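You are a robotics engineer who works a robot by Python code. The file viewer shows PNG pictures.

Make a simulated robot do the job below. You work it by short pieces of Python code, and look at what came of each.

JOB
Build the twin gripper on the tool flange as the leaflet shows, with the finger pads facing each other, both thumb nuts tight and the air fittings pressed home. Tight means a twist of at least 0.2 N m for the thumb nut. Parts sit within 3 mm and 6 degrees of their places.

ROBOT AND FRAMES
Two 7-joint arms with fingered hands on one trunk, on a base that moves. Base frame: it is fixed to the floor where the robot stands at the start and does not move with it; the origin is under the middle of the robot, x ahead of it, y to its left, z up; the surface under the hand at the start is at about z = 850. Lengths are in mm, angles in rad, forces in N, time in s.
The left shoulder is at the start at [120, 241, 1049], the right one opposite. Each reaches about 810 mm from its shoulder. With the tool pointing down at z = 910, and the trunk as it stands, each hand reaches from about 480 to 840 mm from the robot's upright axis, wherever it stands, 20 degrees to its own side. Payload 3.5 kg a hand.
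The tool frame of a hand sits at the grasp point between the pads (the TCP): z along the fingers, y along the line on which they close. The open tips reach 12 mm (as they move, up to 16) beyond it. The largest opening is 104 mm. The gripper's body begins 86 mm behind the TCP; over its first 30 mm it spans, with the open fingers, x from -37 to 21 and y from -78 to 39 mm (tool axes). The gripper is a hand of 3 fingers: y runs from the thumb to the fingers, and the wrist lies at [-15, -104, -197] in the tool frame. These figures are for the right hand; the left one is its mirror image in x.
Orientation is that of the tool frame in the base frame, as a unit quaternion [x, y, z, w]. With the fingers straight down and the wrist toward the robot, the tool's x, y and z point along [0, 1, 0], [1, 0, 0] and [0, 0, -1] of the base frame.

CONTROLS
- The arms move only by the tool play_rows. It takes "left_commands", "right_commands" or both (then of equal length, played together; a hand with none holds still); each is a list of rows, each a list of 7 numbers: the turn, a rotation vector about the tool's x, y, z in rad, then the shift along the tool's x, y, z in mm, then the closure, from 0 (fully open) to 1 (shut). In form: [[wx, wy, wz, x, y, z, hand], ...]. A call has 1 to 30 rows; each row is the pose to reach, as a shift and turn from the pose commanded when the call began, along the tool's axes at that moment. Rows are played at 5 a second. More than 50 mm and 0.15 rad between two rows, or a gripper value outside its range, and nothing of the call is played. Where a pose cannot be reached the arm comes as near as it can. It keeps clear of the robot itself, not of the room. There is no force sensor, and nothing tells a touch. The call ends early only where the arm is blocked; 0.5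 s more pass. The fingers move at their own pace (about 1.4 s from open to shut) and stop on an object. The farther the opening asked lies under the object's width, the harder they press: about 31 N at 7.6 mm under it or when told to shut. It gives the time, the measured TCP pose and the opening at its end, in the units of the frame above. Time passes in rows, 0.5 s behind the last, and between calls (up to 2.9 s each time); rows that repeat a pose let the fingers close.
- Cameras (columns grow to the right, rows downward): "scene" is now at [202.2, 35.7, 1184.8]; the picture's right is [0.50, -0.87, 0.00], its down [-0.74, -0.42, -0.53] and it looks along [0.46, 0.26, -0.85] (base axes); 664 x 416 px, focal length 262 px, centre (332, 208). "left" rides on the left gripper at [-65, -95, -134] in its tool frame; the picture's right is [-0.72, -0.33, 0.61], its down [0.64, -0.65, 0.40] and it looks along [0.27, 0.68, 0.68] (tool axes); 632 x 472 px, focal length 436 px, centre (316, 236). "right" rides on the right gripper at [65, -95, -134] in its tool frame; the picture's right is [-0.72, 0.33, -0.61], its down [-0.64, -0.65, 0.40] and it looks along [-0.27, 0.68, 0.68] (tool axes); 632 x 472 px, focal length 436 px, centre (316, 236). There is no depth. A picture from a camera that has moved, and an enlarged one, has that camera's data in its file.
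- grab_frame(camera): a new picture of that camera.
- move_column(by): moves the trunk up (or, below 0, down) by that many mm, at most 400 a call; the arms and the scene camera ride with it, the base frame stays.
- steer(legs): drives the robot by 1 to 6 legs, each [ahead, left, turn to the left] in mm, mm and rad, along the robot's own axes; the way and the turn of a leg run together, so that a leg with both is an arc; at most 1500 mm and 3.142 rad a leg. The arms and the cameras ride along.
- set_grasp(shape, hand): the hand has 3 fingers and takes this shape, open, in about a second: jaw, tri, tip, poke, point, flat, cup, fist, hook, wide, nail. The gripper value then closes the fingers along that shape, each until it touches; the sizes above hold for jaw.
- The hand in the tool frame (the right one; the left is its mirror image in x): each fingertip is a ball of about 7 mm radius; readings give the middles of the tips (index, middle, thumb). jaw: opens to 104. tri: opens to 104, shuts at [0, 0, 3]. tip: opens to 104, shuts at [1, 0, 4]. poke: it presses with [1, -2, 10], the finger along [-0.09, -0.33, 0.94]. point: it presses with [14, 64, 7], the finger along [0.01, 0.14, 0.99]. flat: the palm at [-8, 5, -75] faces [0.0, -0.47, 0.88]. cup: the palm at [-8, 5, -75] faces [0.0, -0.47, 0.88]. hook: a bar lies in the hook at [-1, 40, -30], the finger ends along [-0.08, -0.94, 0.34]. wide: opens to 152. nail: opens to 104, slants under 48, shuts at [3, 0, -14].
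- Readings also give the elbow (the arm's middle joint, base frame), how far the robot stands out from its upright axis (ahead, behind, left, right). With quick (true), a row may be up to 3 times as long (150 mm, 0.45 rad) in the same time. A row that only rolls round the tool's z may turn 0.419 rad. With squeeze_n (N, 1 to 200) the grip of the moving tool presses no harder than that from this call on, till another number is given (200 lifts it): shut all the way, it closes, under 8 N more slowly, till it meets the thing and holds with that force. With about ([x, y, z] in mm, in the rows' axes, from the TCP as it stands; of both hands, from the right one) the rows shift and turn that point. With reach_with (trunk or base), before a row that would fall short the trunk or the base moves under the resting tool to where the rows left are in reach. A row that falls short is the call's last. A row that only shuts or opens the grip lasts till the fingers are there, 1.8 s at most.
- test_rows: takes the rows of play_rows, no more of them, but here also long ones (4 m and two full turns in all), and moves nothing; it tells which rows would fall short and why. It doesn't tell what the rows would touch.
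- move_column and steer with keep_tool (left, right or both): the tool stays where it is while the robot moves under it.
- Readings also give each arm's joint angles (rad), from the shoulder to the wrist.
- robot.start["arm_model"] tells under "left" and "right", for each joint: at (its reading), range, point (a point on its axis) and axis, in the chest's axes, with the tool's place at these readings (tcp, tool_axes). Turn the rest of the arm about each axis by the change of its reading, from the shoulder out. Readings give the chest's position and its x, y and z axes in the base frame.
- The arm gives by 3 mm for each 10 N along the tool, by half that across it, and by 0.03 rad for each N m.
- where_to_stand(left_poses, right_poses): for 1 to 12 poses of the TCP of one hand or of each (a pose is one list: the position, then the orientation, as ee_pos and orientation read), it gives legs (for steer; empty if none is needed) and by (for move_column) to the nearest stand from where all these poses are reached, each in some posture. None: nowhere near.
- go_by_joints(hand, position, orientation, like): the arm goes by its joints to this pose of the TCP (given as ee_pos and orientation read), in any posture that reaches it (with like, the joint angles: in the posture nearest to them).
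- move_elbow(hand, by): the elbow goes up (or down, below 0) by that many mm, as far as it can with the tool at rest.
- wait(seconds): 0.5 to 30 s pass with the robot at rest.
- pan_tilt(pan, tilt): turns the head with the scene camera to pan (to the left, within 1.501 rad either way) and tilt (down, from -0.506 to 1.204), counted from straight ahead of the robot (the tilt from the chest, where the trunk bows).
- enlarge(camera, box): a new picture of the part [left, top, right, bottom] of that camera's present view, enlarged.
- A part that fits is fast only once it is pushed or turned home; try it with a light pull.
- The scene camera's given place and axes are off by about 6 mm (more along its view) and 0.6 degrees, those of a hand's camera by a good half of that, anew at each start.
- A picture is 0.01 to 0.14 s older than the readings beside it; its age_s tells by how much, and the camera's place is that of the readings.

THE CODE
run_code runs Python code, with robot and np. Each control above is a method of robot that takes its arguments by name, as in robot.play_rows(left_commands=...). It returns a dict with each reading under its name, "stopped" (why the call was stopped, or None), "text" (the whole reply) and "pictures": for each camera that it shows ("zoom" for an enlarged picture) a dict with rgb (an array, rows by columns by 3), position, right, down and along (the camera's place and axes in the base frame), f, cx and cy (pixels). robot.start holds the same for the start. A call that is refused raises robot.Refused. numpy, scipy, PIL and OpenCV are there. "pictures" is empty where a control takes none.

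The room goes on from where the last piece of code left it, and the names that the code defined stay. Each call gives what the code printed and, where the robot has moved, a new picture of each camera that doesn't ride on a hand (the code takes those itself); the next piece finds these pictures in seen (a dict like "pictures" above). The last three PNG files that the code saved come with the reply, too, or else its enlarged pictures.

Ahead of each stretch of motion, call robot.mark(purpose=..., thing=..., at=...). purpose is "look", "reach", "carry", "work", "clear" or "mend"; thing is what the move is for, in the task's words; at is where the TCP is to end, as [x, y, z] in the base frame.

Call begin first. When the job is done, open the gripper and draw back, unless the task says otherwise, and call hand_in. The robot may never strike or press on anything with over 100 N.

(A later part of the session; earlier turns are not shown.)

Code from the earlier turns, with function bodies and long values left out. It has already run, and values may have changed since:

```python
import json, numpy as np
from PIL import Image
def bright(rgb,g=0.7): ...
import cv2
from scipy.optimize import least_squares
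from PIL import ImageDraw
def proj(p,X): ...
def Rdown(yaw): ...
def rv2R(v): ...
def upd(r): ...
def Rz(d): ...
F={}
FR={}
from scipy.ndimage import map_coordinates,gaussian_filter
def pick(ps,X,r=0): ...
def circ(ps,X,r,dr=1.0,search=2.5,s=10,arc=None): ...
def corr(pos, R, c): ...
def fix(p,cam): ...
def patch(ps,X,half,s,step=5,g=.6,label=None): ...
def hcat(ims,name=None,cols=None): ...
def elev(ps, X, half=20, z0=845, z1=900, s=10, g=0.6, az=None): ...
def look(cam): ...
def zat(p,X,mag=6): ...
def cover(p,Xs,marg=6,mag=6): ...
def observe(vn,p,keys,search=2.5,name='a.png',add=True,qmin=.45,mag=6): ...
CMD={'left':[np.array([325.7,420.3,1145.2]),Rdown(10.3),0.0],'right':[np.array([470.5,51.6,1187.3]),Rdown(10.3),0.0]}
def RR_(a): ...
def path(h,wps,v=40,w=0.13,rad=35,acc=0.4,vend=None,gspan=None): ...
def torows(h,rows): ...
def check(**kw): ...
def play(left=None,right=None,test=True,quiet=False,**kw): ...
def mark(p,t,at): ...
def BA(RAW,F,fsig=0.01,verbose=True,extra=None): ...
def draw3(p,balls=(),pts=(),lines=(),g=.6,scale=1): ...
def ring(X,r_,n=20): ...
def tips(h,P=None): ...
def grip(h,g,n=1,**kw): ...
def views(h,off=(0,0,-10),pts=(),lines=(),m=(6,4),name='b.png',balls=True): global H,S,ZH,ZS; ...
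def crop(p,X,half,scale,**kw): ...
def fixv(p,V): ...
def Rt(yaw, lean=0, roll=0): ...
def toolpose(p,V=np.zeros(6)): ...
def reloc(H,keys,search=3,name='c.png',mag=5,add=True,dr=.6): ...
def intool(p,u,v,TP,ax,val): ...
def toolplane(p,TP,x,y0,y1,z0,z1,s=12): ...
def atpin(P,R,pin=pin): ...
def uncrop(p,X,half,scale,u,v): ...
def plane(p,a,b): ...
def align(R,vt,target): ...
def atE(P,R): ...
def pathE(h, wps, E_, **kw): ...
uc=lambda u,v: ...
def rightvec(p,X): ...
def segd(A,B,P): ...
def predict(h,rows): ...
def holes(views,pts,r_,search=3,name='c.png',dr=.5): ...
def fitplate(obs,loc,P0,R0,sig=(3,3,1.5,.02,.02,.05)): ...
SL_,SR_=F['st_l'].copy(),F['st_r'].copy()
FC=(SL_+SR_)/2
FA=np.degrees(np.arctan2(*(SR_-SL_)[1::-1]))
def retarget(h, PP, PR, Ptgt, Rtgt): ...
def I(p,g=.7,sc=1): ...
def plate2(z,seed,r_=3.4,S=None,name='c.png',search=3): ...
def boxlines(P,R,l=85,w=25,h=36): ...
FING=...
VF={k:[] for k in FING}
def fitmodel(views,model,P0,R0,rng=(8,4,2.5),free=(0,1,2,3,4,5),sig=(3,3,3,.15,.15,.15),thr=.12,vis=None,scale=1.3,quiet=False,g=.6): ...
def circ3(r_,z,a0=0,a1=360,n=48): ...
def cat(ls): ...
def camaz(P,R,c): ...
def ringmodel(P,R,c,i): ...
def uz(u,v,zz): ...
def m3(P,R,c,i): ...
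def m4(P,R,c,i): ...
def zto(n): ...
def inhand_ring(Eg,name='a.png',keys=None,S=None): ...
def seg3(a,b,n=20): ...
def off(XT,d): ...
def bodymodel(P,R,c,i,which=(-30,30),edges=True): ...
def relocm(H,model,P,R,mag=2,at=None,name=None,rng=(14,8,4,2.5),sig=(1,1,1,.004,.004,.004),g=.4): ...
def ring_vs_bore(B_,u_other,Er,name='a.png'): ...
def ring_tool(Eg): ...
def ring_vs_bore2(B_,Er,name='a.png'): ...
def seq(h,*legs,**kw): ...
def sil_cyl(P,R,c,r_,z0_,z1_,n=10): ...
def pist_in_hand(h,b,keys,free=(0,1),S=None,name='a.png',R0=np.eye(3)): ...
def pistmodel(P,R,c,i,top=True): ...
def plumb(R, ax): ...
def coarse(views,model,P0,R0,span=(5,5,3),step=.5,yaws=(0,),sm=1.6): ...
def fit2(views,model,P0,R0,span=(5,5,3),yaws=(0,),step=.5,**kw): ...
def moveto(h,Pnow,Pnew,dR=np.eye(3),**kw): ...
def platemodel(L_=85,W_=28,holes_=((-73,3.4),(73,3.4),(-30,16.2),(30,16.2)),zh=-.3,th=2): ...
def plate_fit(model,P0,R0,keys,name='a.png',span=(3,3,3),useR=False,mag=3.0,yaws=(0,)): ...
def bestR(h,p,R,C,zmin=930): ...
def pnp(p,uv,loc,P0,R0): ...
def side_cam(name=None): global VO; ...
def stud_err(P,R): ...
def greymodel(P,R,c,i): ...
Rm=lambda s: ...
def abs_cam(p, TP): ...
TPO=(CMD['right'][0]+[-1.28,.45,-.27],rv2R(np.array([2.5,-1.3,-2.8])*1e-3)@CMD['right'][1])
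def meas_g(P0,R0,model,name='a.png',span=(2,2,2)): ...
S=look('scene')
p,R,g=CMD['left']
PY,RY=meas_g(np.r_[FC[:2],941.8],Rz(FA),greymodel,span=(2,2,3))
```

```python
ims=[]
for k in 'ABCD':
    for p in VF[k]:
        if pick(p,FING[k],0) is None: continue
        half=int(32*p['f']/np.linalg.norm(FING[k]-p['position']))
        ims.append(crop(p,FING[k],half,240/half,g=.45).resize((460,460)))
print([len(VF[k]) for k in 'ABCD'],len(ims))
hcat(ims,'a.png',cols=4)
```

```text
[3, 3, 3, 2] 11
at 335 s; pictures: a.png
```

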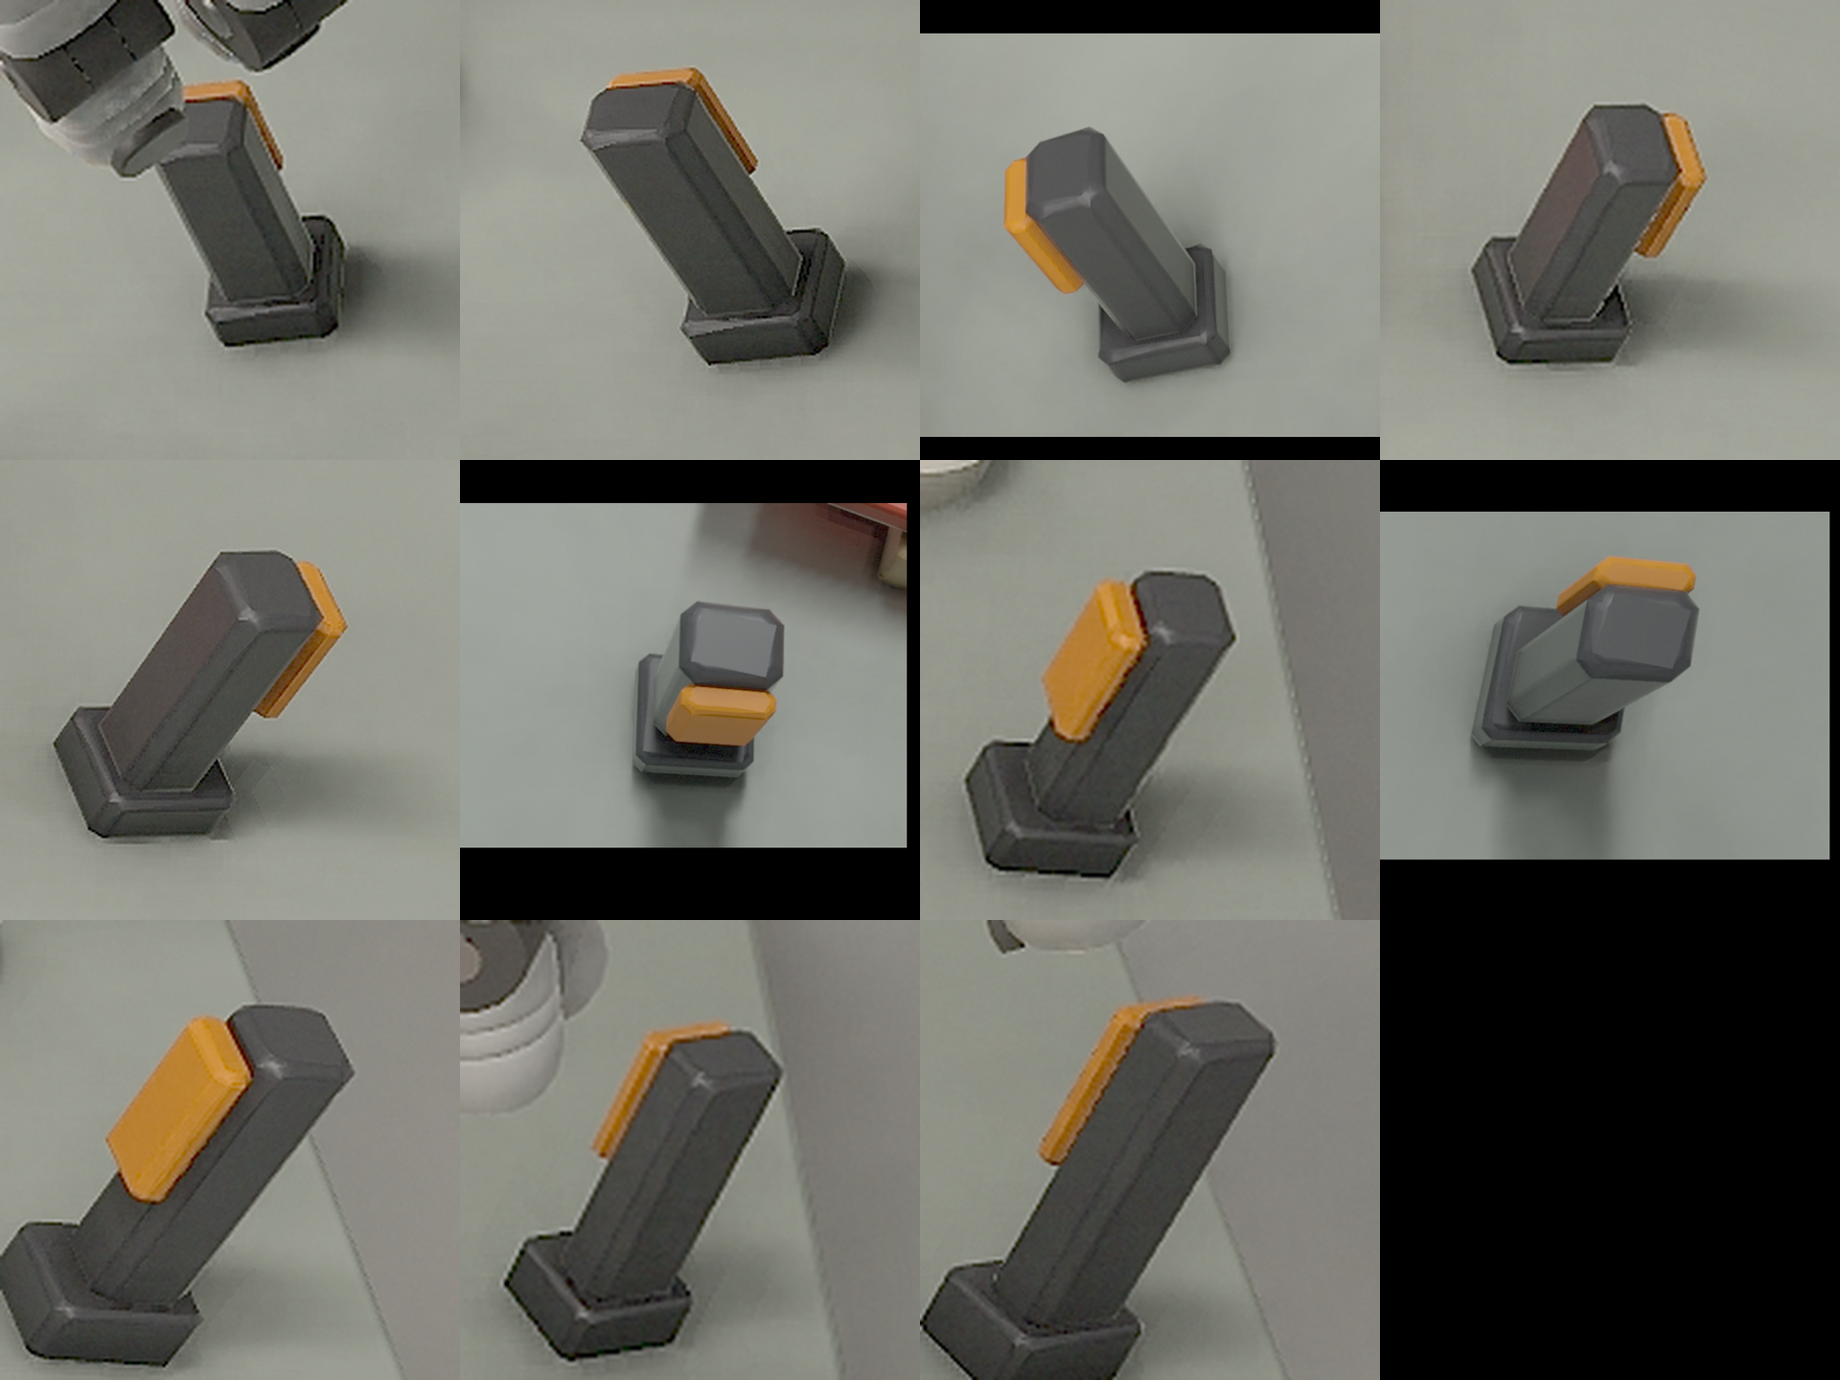

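```python
def cbox(lo,hi,c):
    lo=np.array(lo,float);hi=np.array(hi,float);V=[]
    for s in np.ndindex(2,2,2):
        s=np.array(s);corner=np.where(s,hi,lo);inw=np.where(s,-1,1)*c
        for k in range(3):
            v=corner+inw;v[k]=corner[k];V.append(v)
    return np.array(V)
def fparts(s):
    fx0,fx1,fy,fh,px,py,H,pt,pw,z0_,z1_,c,c2=s
    return [cbox([-fx0,-fy,0],[fx1,fy,fh],c),cbox([-px,-py,fh-3],[px,py,H],c),cbox([px-.0,-pw,z0_],[px+pt,pw,z1_],c2)]
def hullmask(uv,shape,ss=4):
    m=np.zeros((shape[0]*ss,shape[1]*ss),np.uint8);h=cv2.convexHull(np.round((uv*ss-.5)*16).astype(np.int32))
    cv2.fillConvexPoly(m,h,255,cv2.LINE_8,4);return cv2.resize(m,shape[::-1],interpolation=cv2.INTER_AREA)/255.
def prep(p,X,half_mm=30,n=150):
    half=int(half_mm*p['f']/np.linalg.norm(X-p['position']));u,v=proj(p,X);x0=int(u-half);y0=int(v-half)
    pad=np.pad(p['rgb'],((600,600),(600,600),(0,0)));val=np.pad(np.ones(p['rgb'].shape[:2]),600)
    im=cv2.resize(pad[y0+600:y0+600+2*half,x0+600:x0+600+2*half],(n,n),interpolation=cv2.INTER_AREA);val=cv2.resize(val[y0+600:y0+600+2*half,x0+600:x0+600+2*half],(n,n))>.99
    k=n/(2*half);q=dict(p);q.update(rgb=im,f=p['f']*k,cx=(p['cx']-x0)*k,cy=(p['cy']-y0)*k);f=im.astype(float)
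    org=np.clip(((f[...,0]-f[...,2])/(f.sum(-1)+20)-.08)/.2,0,1)
    lum=f.mean(-1);bg=cv2.medianBlur(cv2.morphologyEx(lum.astype(np.uint8),cv2.MORPH_CLOSE,np.ones((55,55),np.uint8)),9)+1.
    dark=np.clip((.78-lum/bg)/.36,0,1)
    q.update(org=org,all=np.maximum(dark,org),val=val);return q
def frender(q,P,R,s):
    ms=[hullmask(proj(q,P+V@R.T),q['rgb'].shape[:2]) for V in fparts(s)]
    front=(R.T@(q['position']-P))[0]>s[4]
    return np.maximum.reduce(ms),(ms[2] if front else ms[2]*(1-ms[1]))
FV={k:[prep(p,FING[k]) for p in VF[k] if pick(p,FING[k],0) is not None] for k in 'ABCD'}
FV['A']=FV['A'][1:]
s0=np.array([7.5,7.5,8,7,5,5.5,44,3,5,24,43,1.1,.9]);po0=np.array([[322,372,-25],[425,-38,-110],[565,-110,115],[702,-100,60.]])
def resf(x,sg):
    s=x[:13];r=[]
    for k,po in zip('ABCD',x[13:].reshape(4,3)):
        for q in FV[k]:
            a,o=frender(q,np.r_[po[:2],848.7],Rz(po[2]),s)
            w=cv2.dilate((a>0).astype(np.uint8),np.ones((int(4*sg)+5,)*2,np.uint8))*q['val'] if 'w' not in q else q['w']
            r+=[(gaussian_filter(a-q['all'],sg)*w)[::2,::2].ravel(),(gaussian_filter(o-q['org'],sg)*w)[::2,::2].ravel()]
    return np.concatenate(r)
x=np.r_[s0,po0.ravel()]
def gn(fun,x,free,steps,it=4,lam=1e-2):
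    for _ in range(it):
        r=fun(x);J=np.stack([(fun(x+np.eye(len(x))[j]*steps[j])-r)/steps[j] for j in free],1)
        x=x.copy();x[free]-=np.linalg.solve(J.T@J+lam*np.eye(len(free)),J.T@r)
    return x,np.sqrt((fun(x)**2).mean())
st=np.r_[[.3]*13,[.3,.3,2]*4]
for sg,free in((5,list(range(13,25))),(2.5,list(range(11))+list(range(13,25))),(1.,list(range(25)))):
    for k,po in zip('ABCD',x[13:].reshape(4,3)):
        for q in FV[k]:
            a,o=frender(q,np.r_[po[:2],848.7],Rz(po[2]),x[:13]);q['w']=cv2.dilate((a>0).astype(np.uint8),np.ones((int(5*sg)+3,)*2,np.uint8))*q['val']
    x,e=gn(lambda y:resf(y,sg),x,free,st,it=4);print(sg,e,x[:13].round(2),x[13:].reshape(4,3).round(1).tolist())
FS=x[:13];FP={k:po for k,po in zip('ABCD',x[13:].reshape(4,3))}
ims=[]
for k in 'ABCD':
    for q in FV[k]:
        im=I(q,.45,3);d=ImageDraw.Draw(im)
        for V in fparts(FS):
            h=cv2.convexHull((proj(q,np.r_[FP[k][:2],848.7]+V@Rz(FP[k][2]).T)*3).astype(np.float32))[:,0];d.line([tuple(a) for a in h]+[tuple(h[0])],fill=(0,255,0))
        ims.append(im)
hcat(ims,'a.png',cols=4)
```

```text
5 0.10579511633887707 [ 7.5  7.5  8.   7.   5.   5.5 44.   3.   5.  24.  43.   1.1  0.9] [[326.1, 373.8, 17.6], [426.6, -35.9, -76.7], [561.4, -106.3, 107.9], [694.2, -96.2, 39.7]]
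2.5 0.056883164256452706 [ 8.48 10.25  8.78  6.48  4.53  5.74 40.79  4.01  5.23 20.69 39.24  1.1
  0.9 ] [[326.3, 373.7, 28.2], [427.1, -35.6, -70.7], [562.7, -107.2, 103.2], [697.7, -97.7, 36.8]]
1.0 0.07872545232207916 [ 9.03 10.96  9.37  6.34  4.79  6.09 41.28  3.88  5.51 20.54 39.51  1.92
  1.23] [[326.2, 373.8, 27.8], [427.0, -35.4, -69.8], [562.8, -107.3, 103.9], [697.6, -97.6, 34.3]]
at 335 s; pictures: a.png
```

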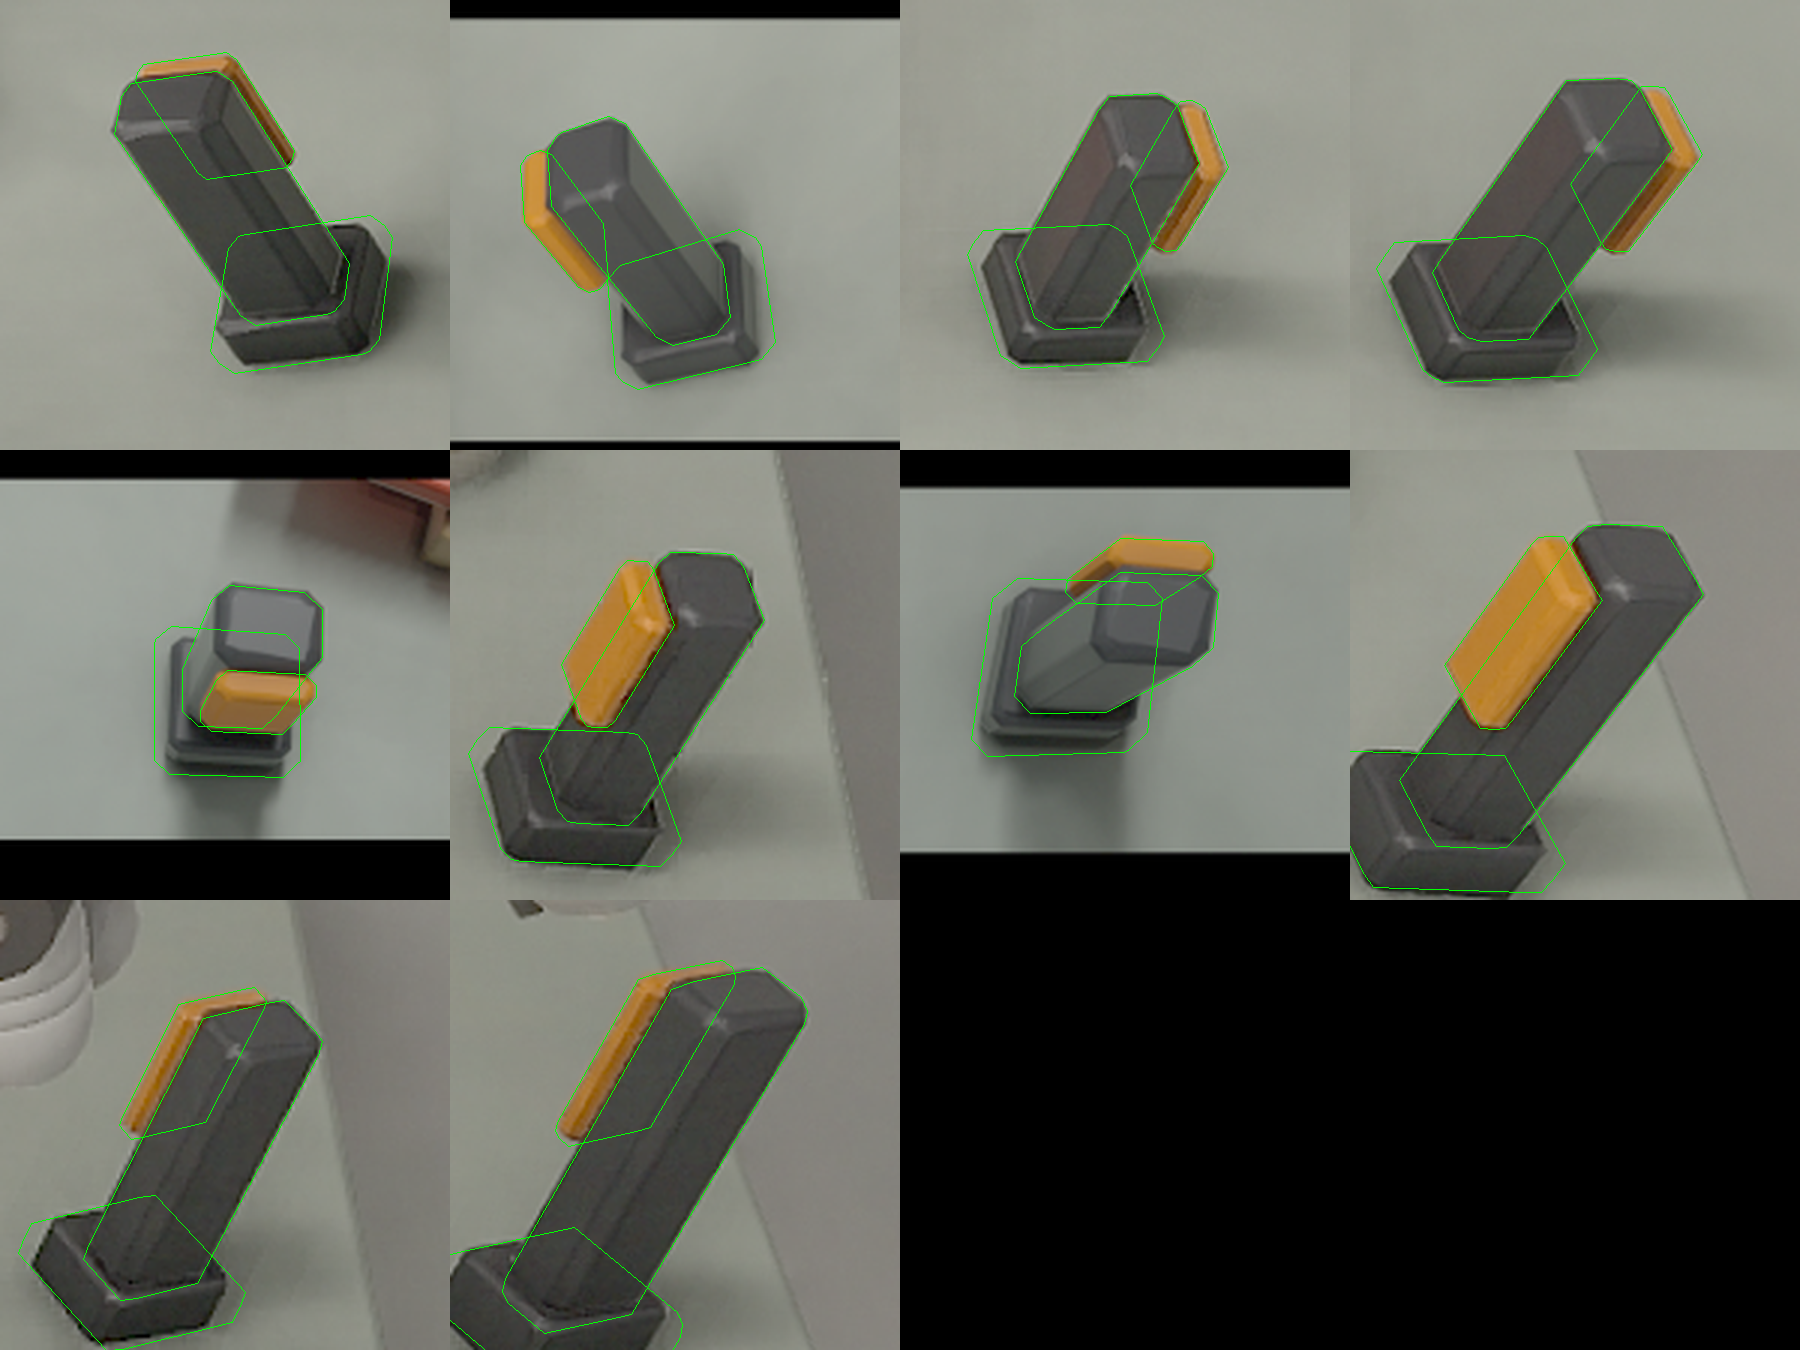

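```python
from scipy.spatial import ConvexHull
def fsil(s,cl,zmin=-1,step=1.3):
    """silhouette samples of the finger seen from cl (part frame): (part, i, j, t) lists"""
    parts=fparts(s);d=np.array([0,0,20.])-cl;d/=np.linalg.norm(d);a=np.cross(d,[.013,.02,1]);a/=np.linalg.norm(a);b=np.cross(d,a)
    pj=lambda X:np.stack([(X-cl)@a,(X-cl)@b],-1)/((X-cl)@d)[...,None]*200
    H=[ConvexHull(pj(V)) for V in parts];ins=lambda k,X,m:(pj(X)@H[k].equations[:,:2].T+H[k].equations[:,2]).max(-1)<m
    front=cl[0]>s[4];out=[]
    for k,(V,h) in enumerate(zip(parts,H)):
        for i,j in zip(h.vertices,np.roll(h.vertices,-1)):
            l=np.linalg.norm(V[i]-V[j])
            if l<2.2: continue
            n=max(2,int(l/step));t=(np.arange(n)+.5)/n;X=V[i]+(V[j]-V[i])*t[:,None];ok=X[:,2]>zmin
            if k==0: ok&=~ins(1,X,.5)&~ins(2,X,.5)
            if k==1: ok&=~ins(0,X,.5)&(~ins(2,X,.5) if front else True)
            if k==2 and not front: ok&=~ins(1,X,.5)
            out+=[(k,i,j,tt) for tt in t[ok]]
    return np.array(out)
def fpts(s,idx):
    P=np.stack(fparts(s));k,i,j=idx[:,:3].astype(int).T;A=P[k,i];B=P[k,j];T=B-A
    return A+T*idx[:,3:],T/np.linalg.norm(T,axis=1)[:,None]
def fmodel(zmin=-1): return lambda P,R,c,i:fpts(FS,fsil(FS,R.T@(c-P),zmin))
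VV={k:[p for p in VF[k] if pick(p,FING[k],0) is not None] for k in 'ABCD'};VV['A']=VV['A'][1:]
x=np.r_[[7.3,8,7.8,6.3,4.8,5.9,41,3.3,5.3,21,39.5,1.4,.9],np.array([FP[k] for k in 'ABCD']).ravel()]
for rg_mm in(1.2,.8,.5,.4):
    M=[]
    for n_,k in enumerate('ABCD'):
        po=x[13+3*n_:16+3*n_];P=np.r_[po[:2],848.7];R=Rz(po[2])
        for p in VV[k]:
            idx=fsil(x[:13],R.T@(p['position']-P));X,T=fpts(x[:13],idx);W=P+X@R.T;uv=proj(p,W);t=proj(p,W+.1*T@R.T)-uv;t/=np.linalg.norm(t,axis=1)[:,None];n=np.stack([-t[:,1],t[:,0]],1)
            mm=np.linalg.norm(P-p['position'])/p['f'];rg=max(2,rg_mm/mm);im=gaussian_filter(np.sqrt(p['rgb'].astype(np.float32)+4),(.8,.8,0));gy,gx=np.gradient(im,axis=(0,1))
            s=np.arange(-rg,rg+.01,.2);xs=uv[:,0,None]-.5+n[:,0,None]*s;ys=uv[:,1,None]-.5+n[:,1,None]*s
            v=np.sqrt(sum((map_coordinates(gx[...,c],[ys,xs],order=1)*n[:,0,None]+map_coordinates(gy[...,c],[ys,xs],order=1)*n[:,1,None])**2 for c in range(3)));j=v.argmax(1);ok=(j>0)&(j<len(s)-1)&(v.max(1)>.25)
            M.append((n_,p,idx[ok],(uv+n*s[j][:,None])[ok],n[ok],mm))
    x0=x.copy()
    def rs(y): return np.r_[np.concatenate([((proj(p,np.r_[y[13+3*n_:15+3*n_],848.7]+fpts(y[:13],idx)[0]@Rz(y[15+3*n_]).T)-e)*n).sum(1)*mm/.12 for n_,p,idx,e,n,mm in M]),(y-x0)/2]
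    o=least_squares(rs,x,loss='cauchy',f_scale=1.5);x=o.x;print(rg_mm,np.median(np.abs(o.fun))*.12,x[:13].round(2),x[13:].reshape(4,3).round(1).tolist())
FS=x[:13];FP={k:po for k,po in zip('ABCD',x[13:].reshape(4,3))}
ims=[]
for k in 'ABCD':
    P=np.r_[FP[k][:2],848.7];R=Rz(FP[k][2])
    for p in VV[k]:
        half=int(30*p['f']/np.linalg.norm(FING[k]-p['position']));ims.append(crop(p,P+[0,0,20],half,225/half,g=.45,pts=list(P+fmodel()(P,R,p['position'],0)[0]@R.T)).resize((450,450)))
hcat(ims,'a.png',cols=4)
```

```text
1.2 0.08890331237506562 [ 7.3   8.22  8.08  6.59  4.6   5.49 41.11  3.81  5.58 20.42 39.53  0.86
  1.32] [[326.3, 374.1, 24.6], [426.9, -35.4, -70.9], [562.5, -107.0, 100.3], [697.3, -97.3, 32.6]]
0.8 0.1003792068827687 [ 7.14  8.12  8.07  6.28  4.45  5.27 40.92  4.06  5.5  20.52 39.39  0.46
  1.33] [[326.2, 374.1, 23.7], [426.9, -35.3, -70.5], [562.5, -107.0, 99.8], [697.2, -97.3, 31.5]]
0.5 0.09647719099661897 [ 7.12  7.99  8.07  6.14  4.39  5.18 40.82  4.18  5.42 20.62 39.3   0.3
  1.31] [[326.2, 374.1, 23.3], [426.8, -35.3, -70.8], [562.5, -107.0, 99.6], [697.4, -97.3, 30.4]]
0.4 0.09087236145039372 [ 7.17  7.97  8.09  6.17  4.41  5.18 40.83  4.14  5.44 20.58 39.31  0.33
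  1.32] [[326.2, 374.1, 23.0], [426.9, -35.4, -70.9], [562.5, -107.0, 99.7], [697.3, -97.3, 30.8]]
at 335 s; pictures: a.png
```

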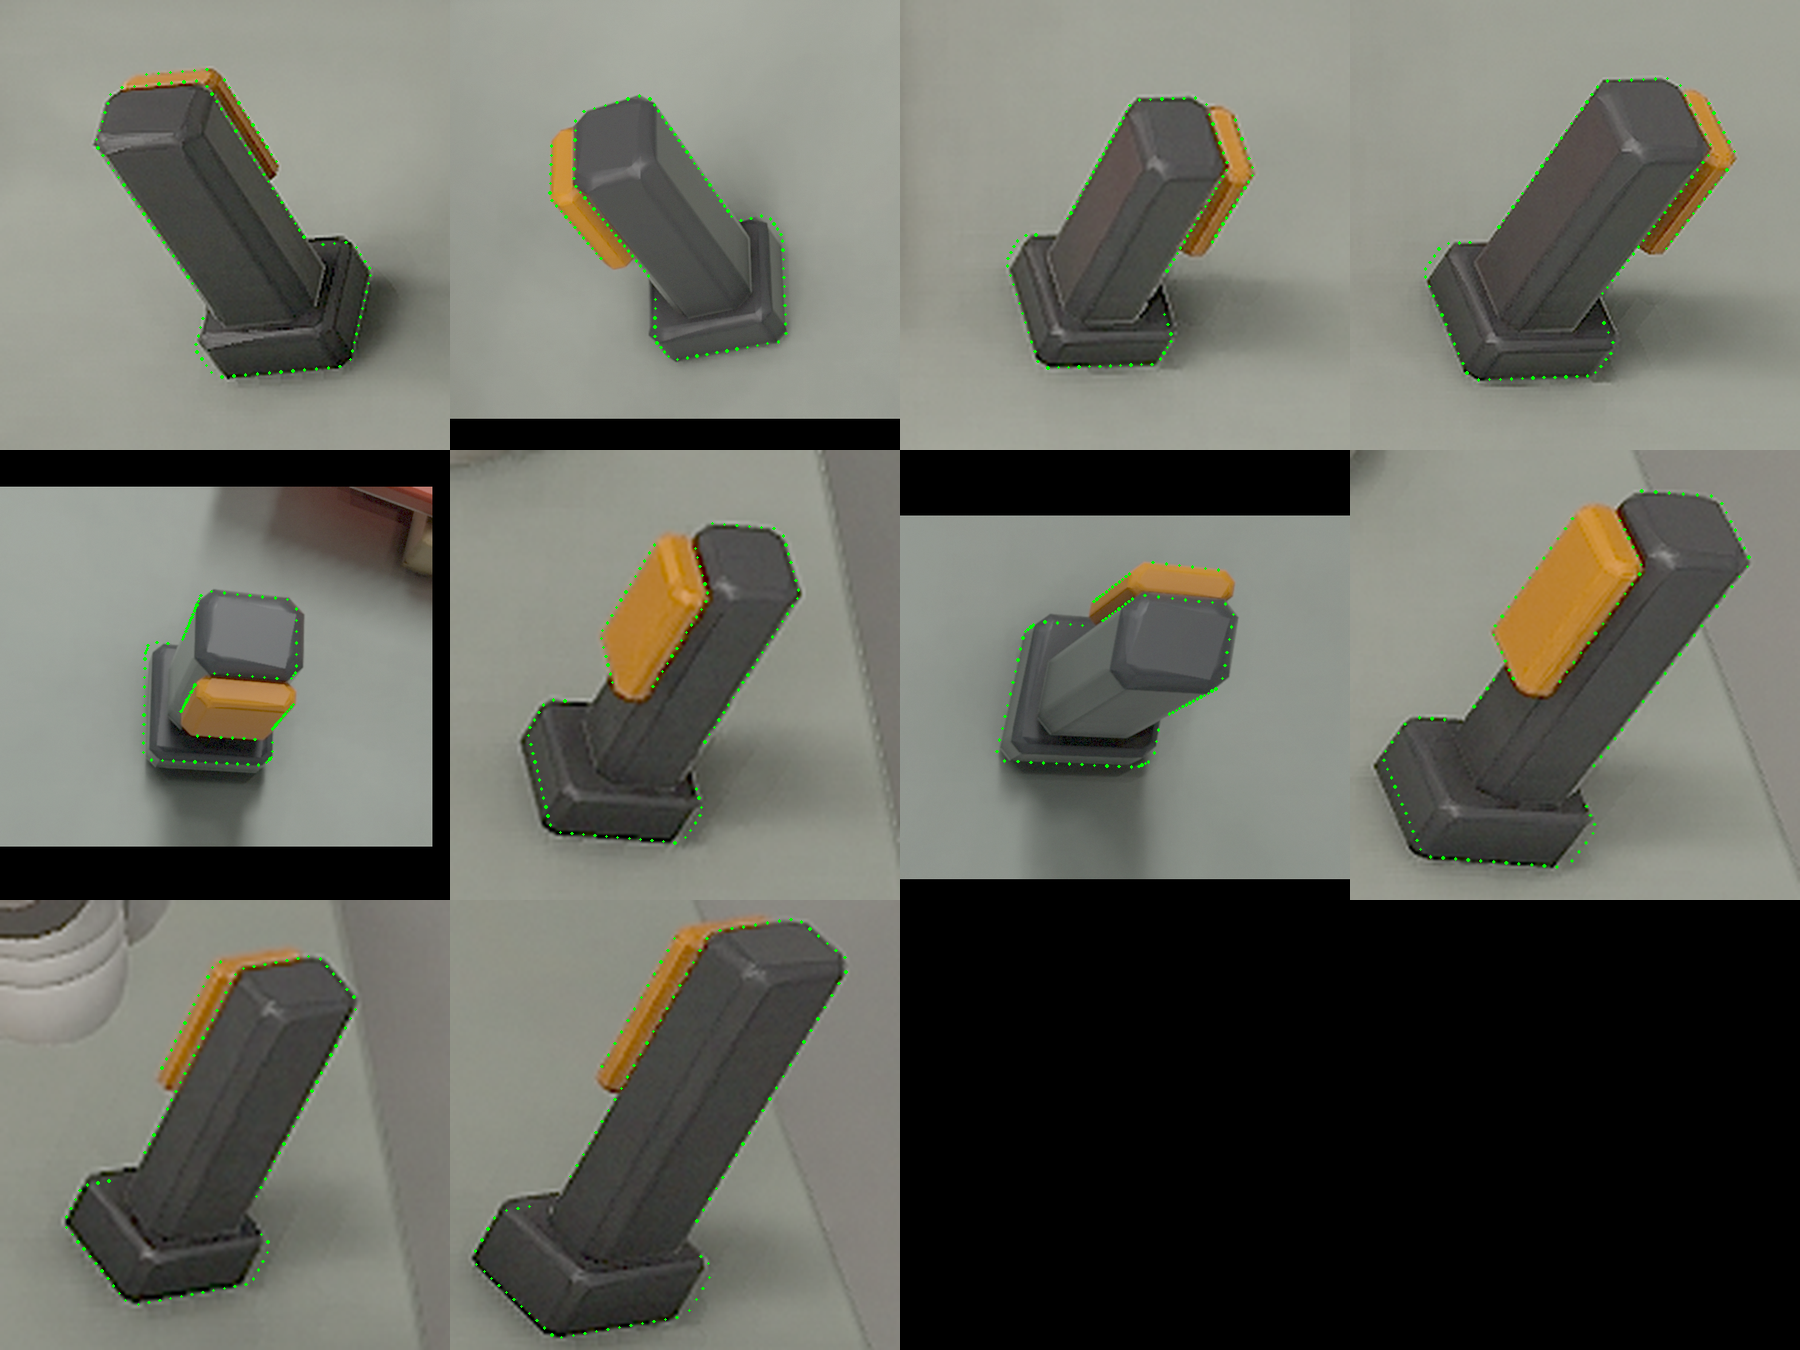

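```python
x=np.r_[[7.5,8,8,7,5,5.9,41,3.2,5.3,21,39.3,1.4,.9],np.array([FP[k] for k in 'ABCD']).ravel(),np.zeros(4)]
pri=np.r_[[2]*11,.05,.05,[2]*12,[.4]*4]
for rg_mm in(1.2,1,.8,.6,.5,.4):
    M=[]
    for n_,k in enumerate('ABCD'):
        po=x[13+3*n_:16+3*n_];P=np.r_[po[:2],848.7+x[25+n_]];R=Rz(po[2])
        for p in VV[k]:
            idx=fsil(x[:13],R.T@(p['position']-P));X,T=fpts(x[:13],idx);W=P+X@R.T;uv=proj(p,W);t=proj(p,W+.1*T@R.T)-uv;t/=np.linalg.norm(t,axis=1)[:,None];n=np.stack([-t[:,1],t[:,0]],1)
            mm=np.linalg.norm(P-p['position'])/p['f'];rg=max(2,rg_mm/mm);im=gaussian_filter(np.sqrt(p['rgb'].astype(np.float32)+4),(.8,.8,0));gy,gx=np.gradient(im,axis=(0,1))
            s=np.arange(-rg,rg+.01,.2);xs=uv[:,0,None]-.5+n[:,0,None]*s;ys=uv[:,1,None]-.5+n[:,1,None]*s
            v=np.sqrt(sum((map_coordinates(gx[...,c],[ys,xs],order=1)*n[:,0,None]+map_coordinates(gy[...,c],[ys,xs],order=1)*n[:,1,None])**2 for c in range(3)));j=v.argmax(1);ok=(j>0)&(j<len(s)-1)&(v.max(1)>.25)
            M.append((n_,p,idx[ok],(uv+n*s[j][:,None])[ok],n[ok],mm))
    x0=x.copy();x0[25:]=0
    def rs(y):
        y=y.copy();y[11:13]=[1.4,.9]
        return np.r_[np.concatenate([((proj(p,np.r_[y[13+3*n_:15+3*n_],848.7+y[25+n_]]+fpts(y[:13],idx)[0]@Rz(y[15+3*n_]).T)-e)*n).sum(1)*mm/.12 for n_,p,idx,e,n,mm in M]),(y-x0)/pri]
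    o=least_squares(rs,x,loss='cauchy',f_scale=2.5);x=o.x;x[11:13]=[1.4,.9];print(rg_mm,round(np.median(np.abs(o.fun))*.12,3),x[:13].round(2),x[13:25].reshape(4,3).round(1).tolist(),x[25:].round(2))
FS=x[:13];FP={k:np.r_[po[:2],848.7+dz,po[2]] for k,po,dz in zip('ABCD',x[13:25].reshape(4,3),x[25:])}
ims=[]
for k in 'ABCD':
    P=FP[k][:3];R=Rz(FP[k][3])
    for p in VV[k]:
        half=int(30*p['f']/np.linalg.norm(FING[k]-p['position']));ims.append(crop(p,P+[0,0,20],half,225/half,g=.45,pts=list(P+fmodel()(P,R,p['position'],0)[0]@R.T)).resize((450,450)))
hcat(ims,'a.png',cols=4)
```

```text
1.2 0.07 [ 6.99  8.82  7.91  8.76  4.8   5.76 42.77  3.48  5.37 22.02 40.77  1.4
  0.9 ] [[326.3, 374.1, 24.3], [427.0, -35.4, -72.1], [562.6, -107.0, 100.3], [698.1, -97.6, 29.8]] [-1.56 -1.65 -1.35 -1.84]
1 0.074 [ 6.98  8.85  7.93  8.89  4.8   5.74 42.83  3.47  5.38 22.19 40.9   1.4
  0.9 ] [[326.3, 374.1, 24.3], [427.1, -35.4, -72.3], [562.5, -107.0, 100.3], [698.0, -97.5, 28.8]] [-1.63 -1.75 -1.51 -1.76]
0.8 0.076 [ 6.99  8.86  7.92  8.89  4.8   5.75 42.84  3.47  5.38 22.2  40.9   1.4
  0.9 ] [[326.3, 374.1, 24.4], [427.1, -35.4, -72.4], [562.5, -107.0, 100.3], [698.2, -97.6, 29.2]] [-1.63 -1.75 -1.51 -1.85]
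0.6 0.074 [ 6.98  8.85  7.94  8.87  4.8   5.75 42.84  3.47  5.38 22.2  40.89  1.4
  0.9 ] [[326.3, 374.1, 24.4], [427.0, -35.4, -72.3], [562.5, -107.0, 100.4], [698.2, -97.6, 28.3]] [-1.63 -1.74 -1.5  -1.87]
0.5 0.073 [ 6.98  8.85  7.94  8.85  4.8   5.75 42.83  3.46  5.38 22.18 40.89  1.4
  0.9 ] [[326.3, 374.1, 24.4], [427.0, -35.4, -72.2], [562.5, -107.0, 100.4], [698.2, -97.6, 28.8]] [-1.62 -1.73 -1.49 -1.87]
0.4 0.074 [ 6.98  8.86  7.94  8.87  4.79  5.76 42.83  3.49  5.38 22.19 40.87  1.4
  0.9 ] [[326.3, 374.1, 24.4], [427.0, -35.4, -72.1], [562.5, -107.0, 100.3], [698.2, -97.6, 29.0]] [-1.63 -1.73 -1.5  -1.85]
at 335 s; pictures: a.png
```

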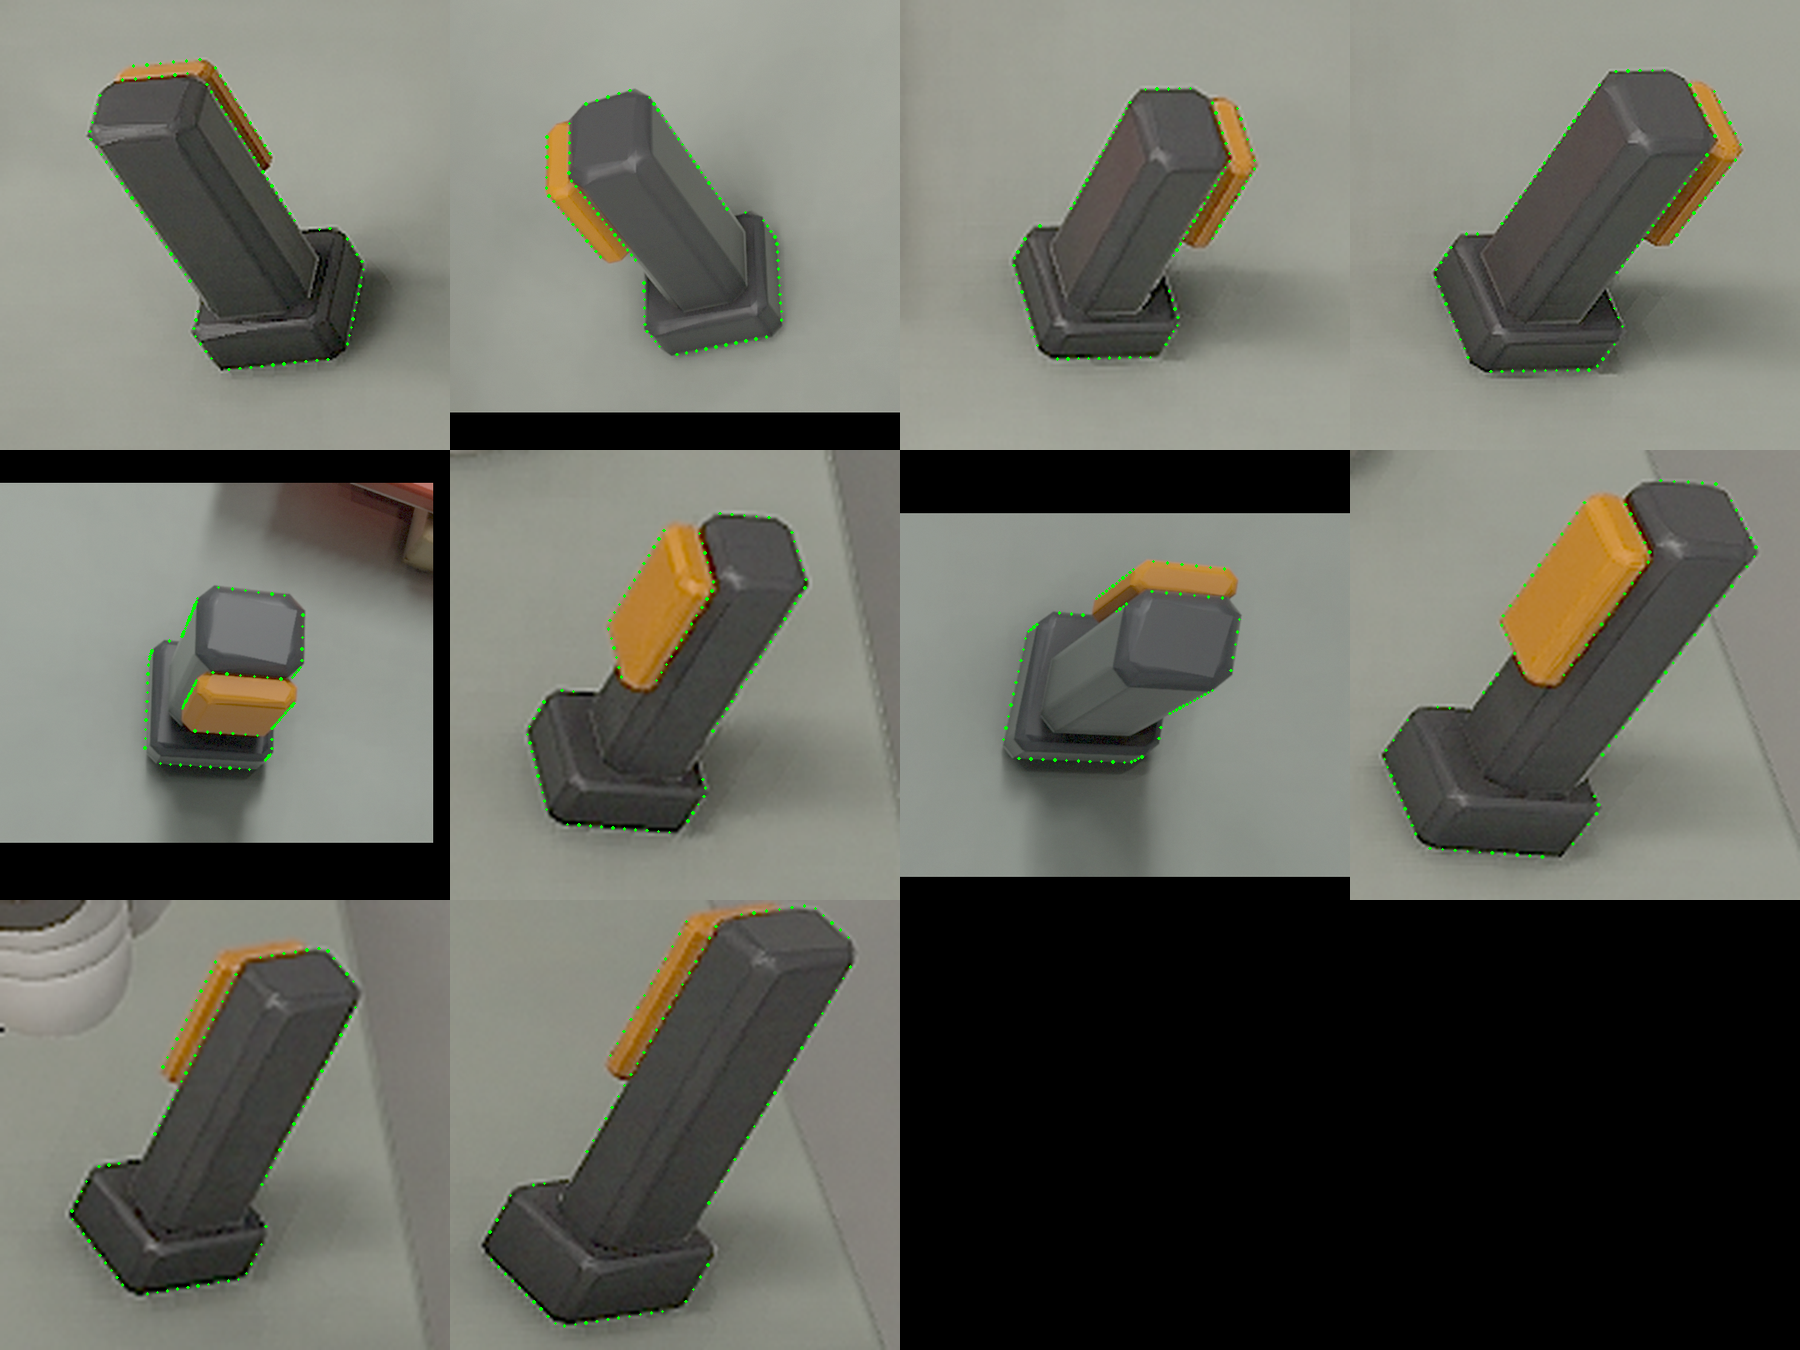

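```python
GPF=np.array([0.5,0,36.3])   # pinch point in the finger's frame
GR=np.array([1.0,-.5,4.]);GL=np.array([-1.0,-1.7,4.5])
def fpinch(k): return FP[k][:3]+Rz(FP[k][3])@GPF
YD=FP['D'][3]-90;Pg=fpinch('D')-Rdown(YD)@GR
rr=path('right',[([500,-70,965],40,.72),(Pg+[-20,0,55],YD,.72),(Pg+[0,0,24],YD,.72)],v=42,w=.14,rad=25,vend=6)
p,R,g=CMD['left'];YAa=FP['A'][3]-90
rl=path('left',[(p+[0,0,52],None),(p+[5,40,66],-160),(np.r_[fpinch('A')[:2],1000],YAa)],v=40,w=.13,rad=20)
predict('right',rr);predict('left',rl);print(len(rr),len(rl),check(right=rr+[(Pg,Rdown(YD),.7)],left=rl))
```

```text
min clear post/leaflet/stud, elbow z [ 562.   55.  156. 1045.] end q [ 1.98  0.26 -1.51  0.72  0.92 -1.76  1.59] elbow [ 396. -156. 1070.]
min clear post/leaflet/stud, elbow z [  40.  226.   81. 1077.] end q [ 2.19  1.23 -1.39  1.97  2.18 -1.39 -0.47] elbow [  77.  605. 1082.]
25 18 ['every row is in reach', 'every row is in reach']
at 335 s; pictures: scene
```

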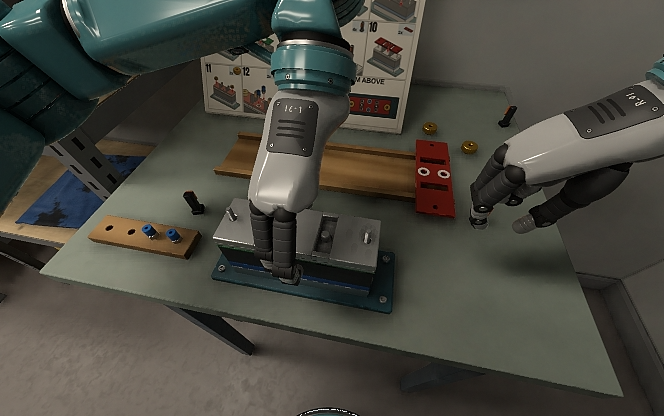

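```python
mark('reach','finger',Pg)
play(left=rl,right=rr,squeeze_n=200)
upd(robot.set_grasp(shape='tip',hand='left'));CMD['left'][2]=0
S=look('scene');Rr=look('right');L=look('left')
hcat([I(L),I(Rr)],'b.png')
Zp=[zat(S,PY+RY@[u,0,0],6) for u in(-30,30)]
def gpatch(ps,P,R,z,hu,hv,s=20,g=.6):
    # view of the plane z in the plate frame: right = +u, up = +n
    cc,rr_=np.meshgrid(np.arange(int(2*hu*s)),np.arange(int(2*hv*s)));X=P*[1,1,0]+np.stack([(cc+.5)/s-hu,hv-(rr_+.5)/s,0*cc+z],-1)@R.T
    uv=proj(ps,X);im=Image.fromarray(bright(cv2.remap(ps['rgb'],(uv[...,0]-.5).astype(np.float32),(uv[...,1]-.5).astype(np.float32),cv2.INTER_LINEAR),g));d=ImageDraw.Draw(im,'RGBA')
    for t in np.arange(-(hu//5)*5,hu,5): d.line([((t+hu)*s,0),((t+hu)*s,im.height)],fill=(255,255,0,60));d.text(((t+hu)*s+2,1),f"{t:.0f}",fill=(255,255,0,255))
    for t in np.arange(-(hv//5)*5,hv,5): d.line([(0,(hv-t)*s),(im.width,(hv-t)*s)],fill=(255,255,0,60));d.text((1,(hv-t)*s),f"{t:.0f}",fill=(255,255,0,255))
    return im
Ry_=Rz(FA-.2)
hcat([gpatch(Zp[i],PY+Ry_@[u,0,0],Ry_,z_,14,31,16,.8) for i,u in enumerate((-30,30)) for z_ in(941.6,933.6)],'a.png')
```

```text
t=340.0 n=25 left cmd [ 326.7  374.3 1000. ] err [0.8 1.2 0.4] rot [-3.  3. -3.] gap 70.7 tips [[-6.2, 41.9, 4.4], [10.8, 42.3, 3.7], [-0.1, -43.3, 3.2]] elbow [76.0, 604.0, 1079.8] q [2.211, 1.23, -1.41, 1.97, 2.19, -1.391, -0.482]
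t=340.0 n=25 right cmd [698.  -98.2 911.1] err [-0.5  1.3  1.5] rot [ 1.  2. -1.] gap 26.8 tips [[0.3, 21.3, 3.8], [-9.1, -4.3, -47.4], [0.2, -21.6, 1.9]] elbow [398.0, -157.3, 1068.8] q [1.979, 0.255, -1.497, 0.71, 0.909, -1.766, 1.588]
{"left joints allow a turn about the tool's z of": [2.443, -3.665], "right joints allow a turn about the tool's z of": [0.175, -2.094]}
at 342 s; pictures: scene, b.png, a.png
```

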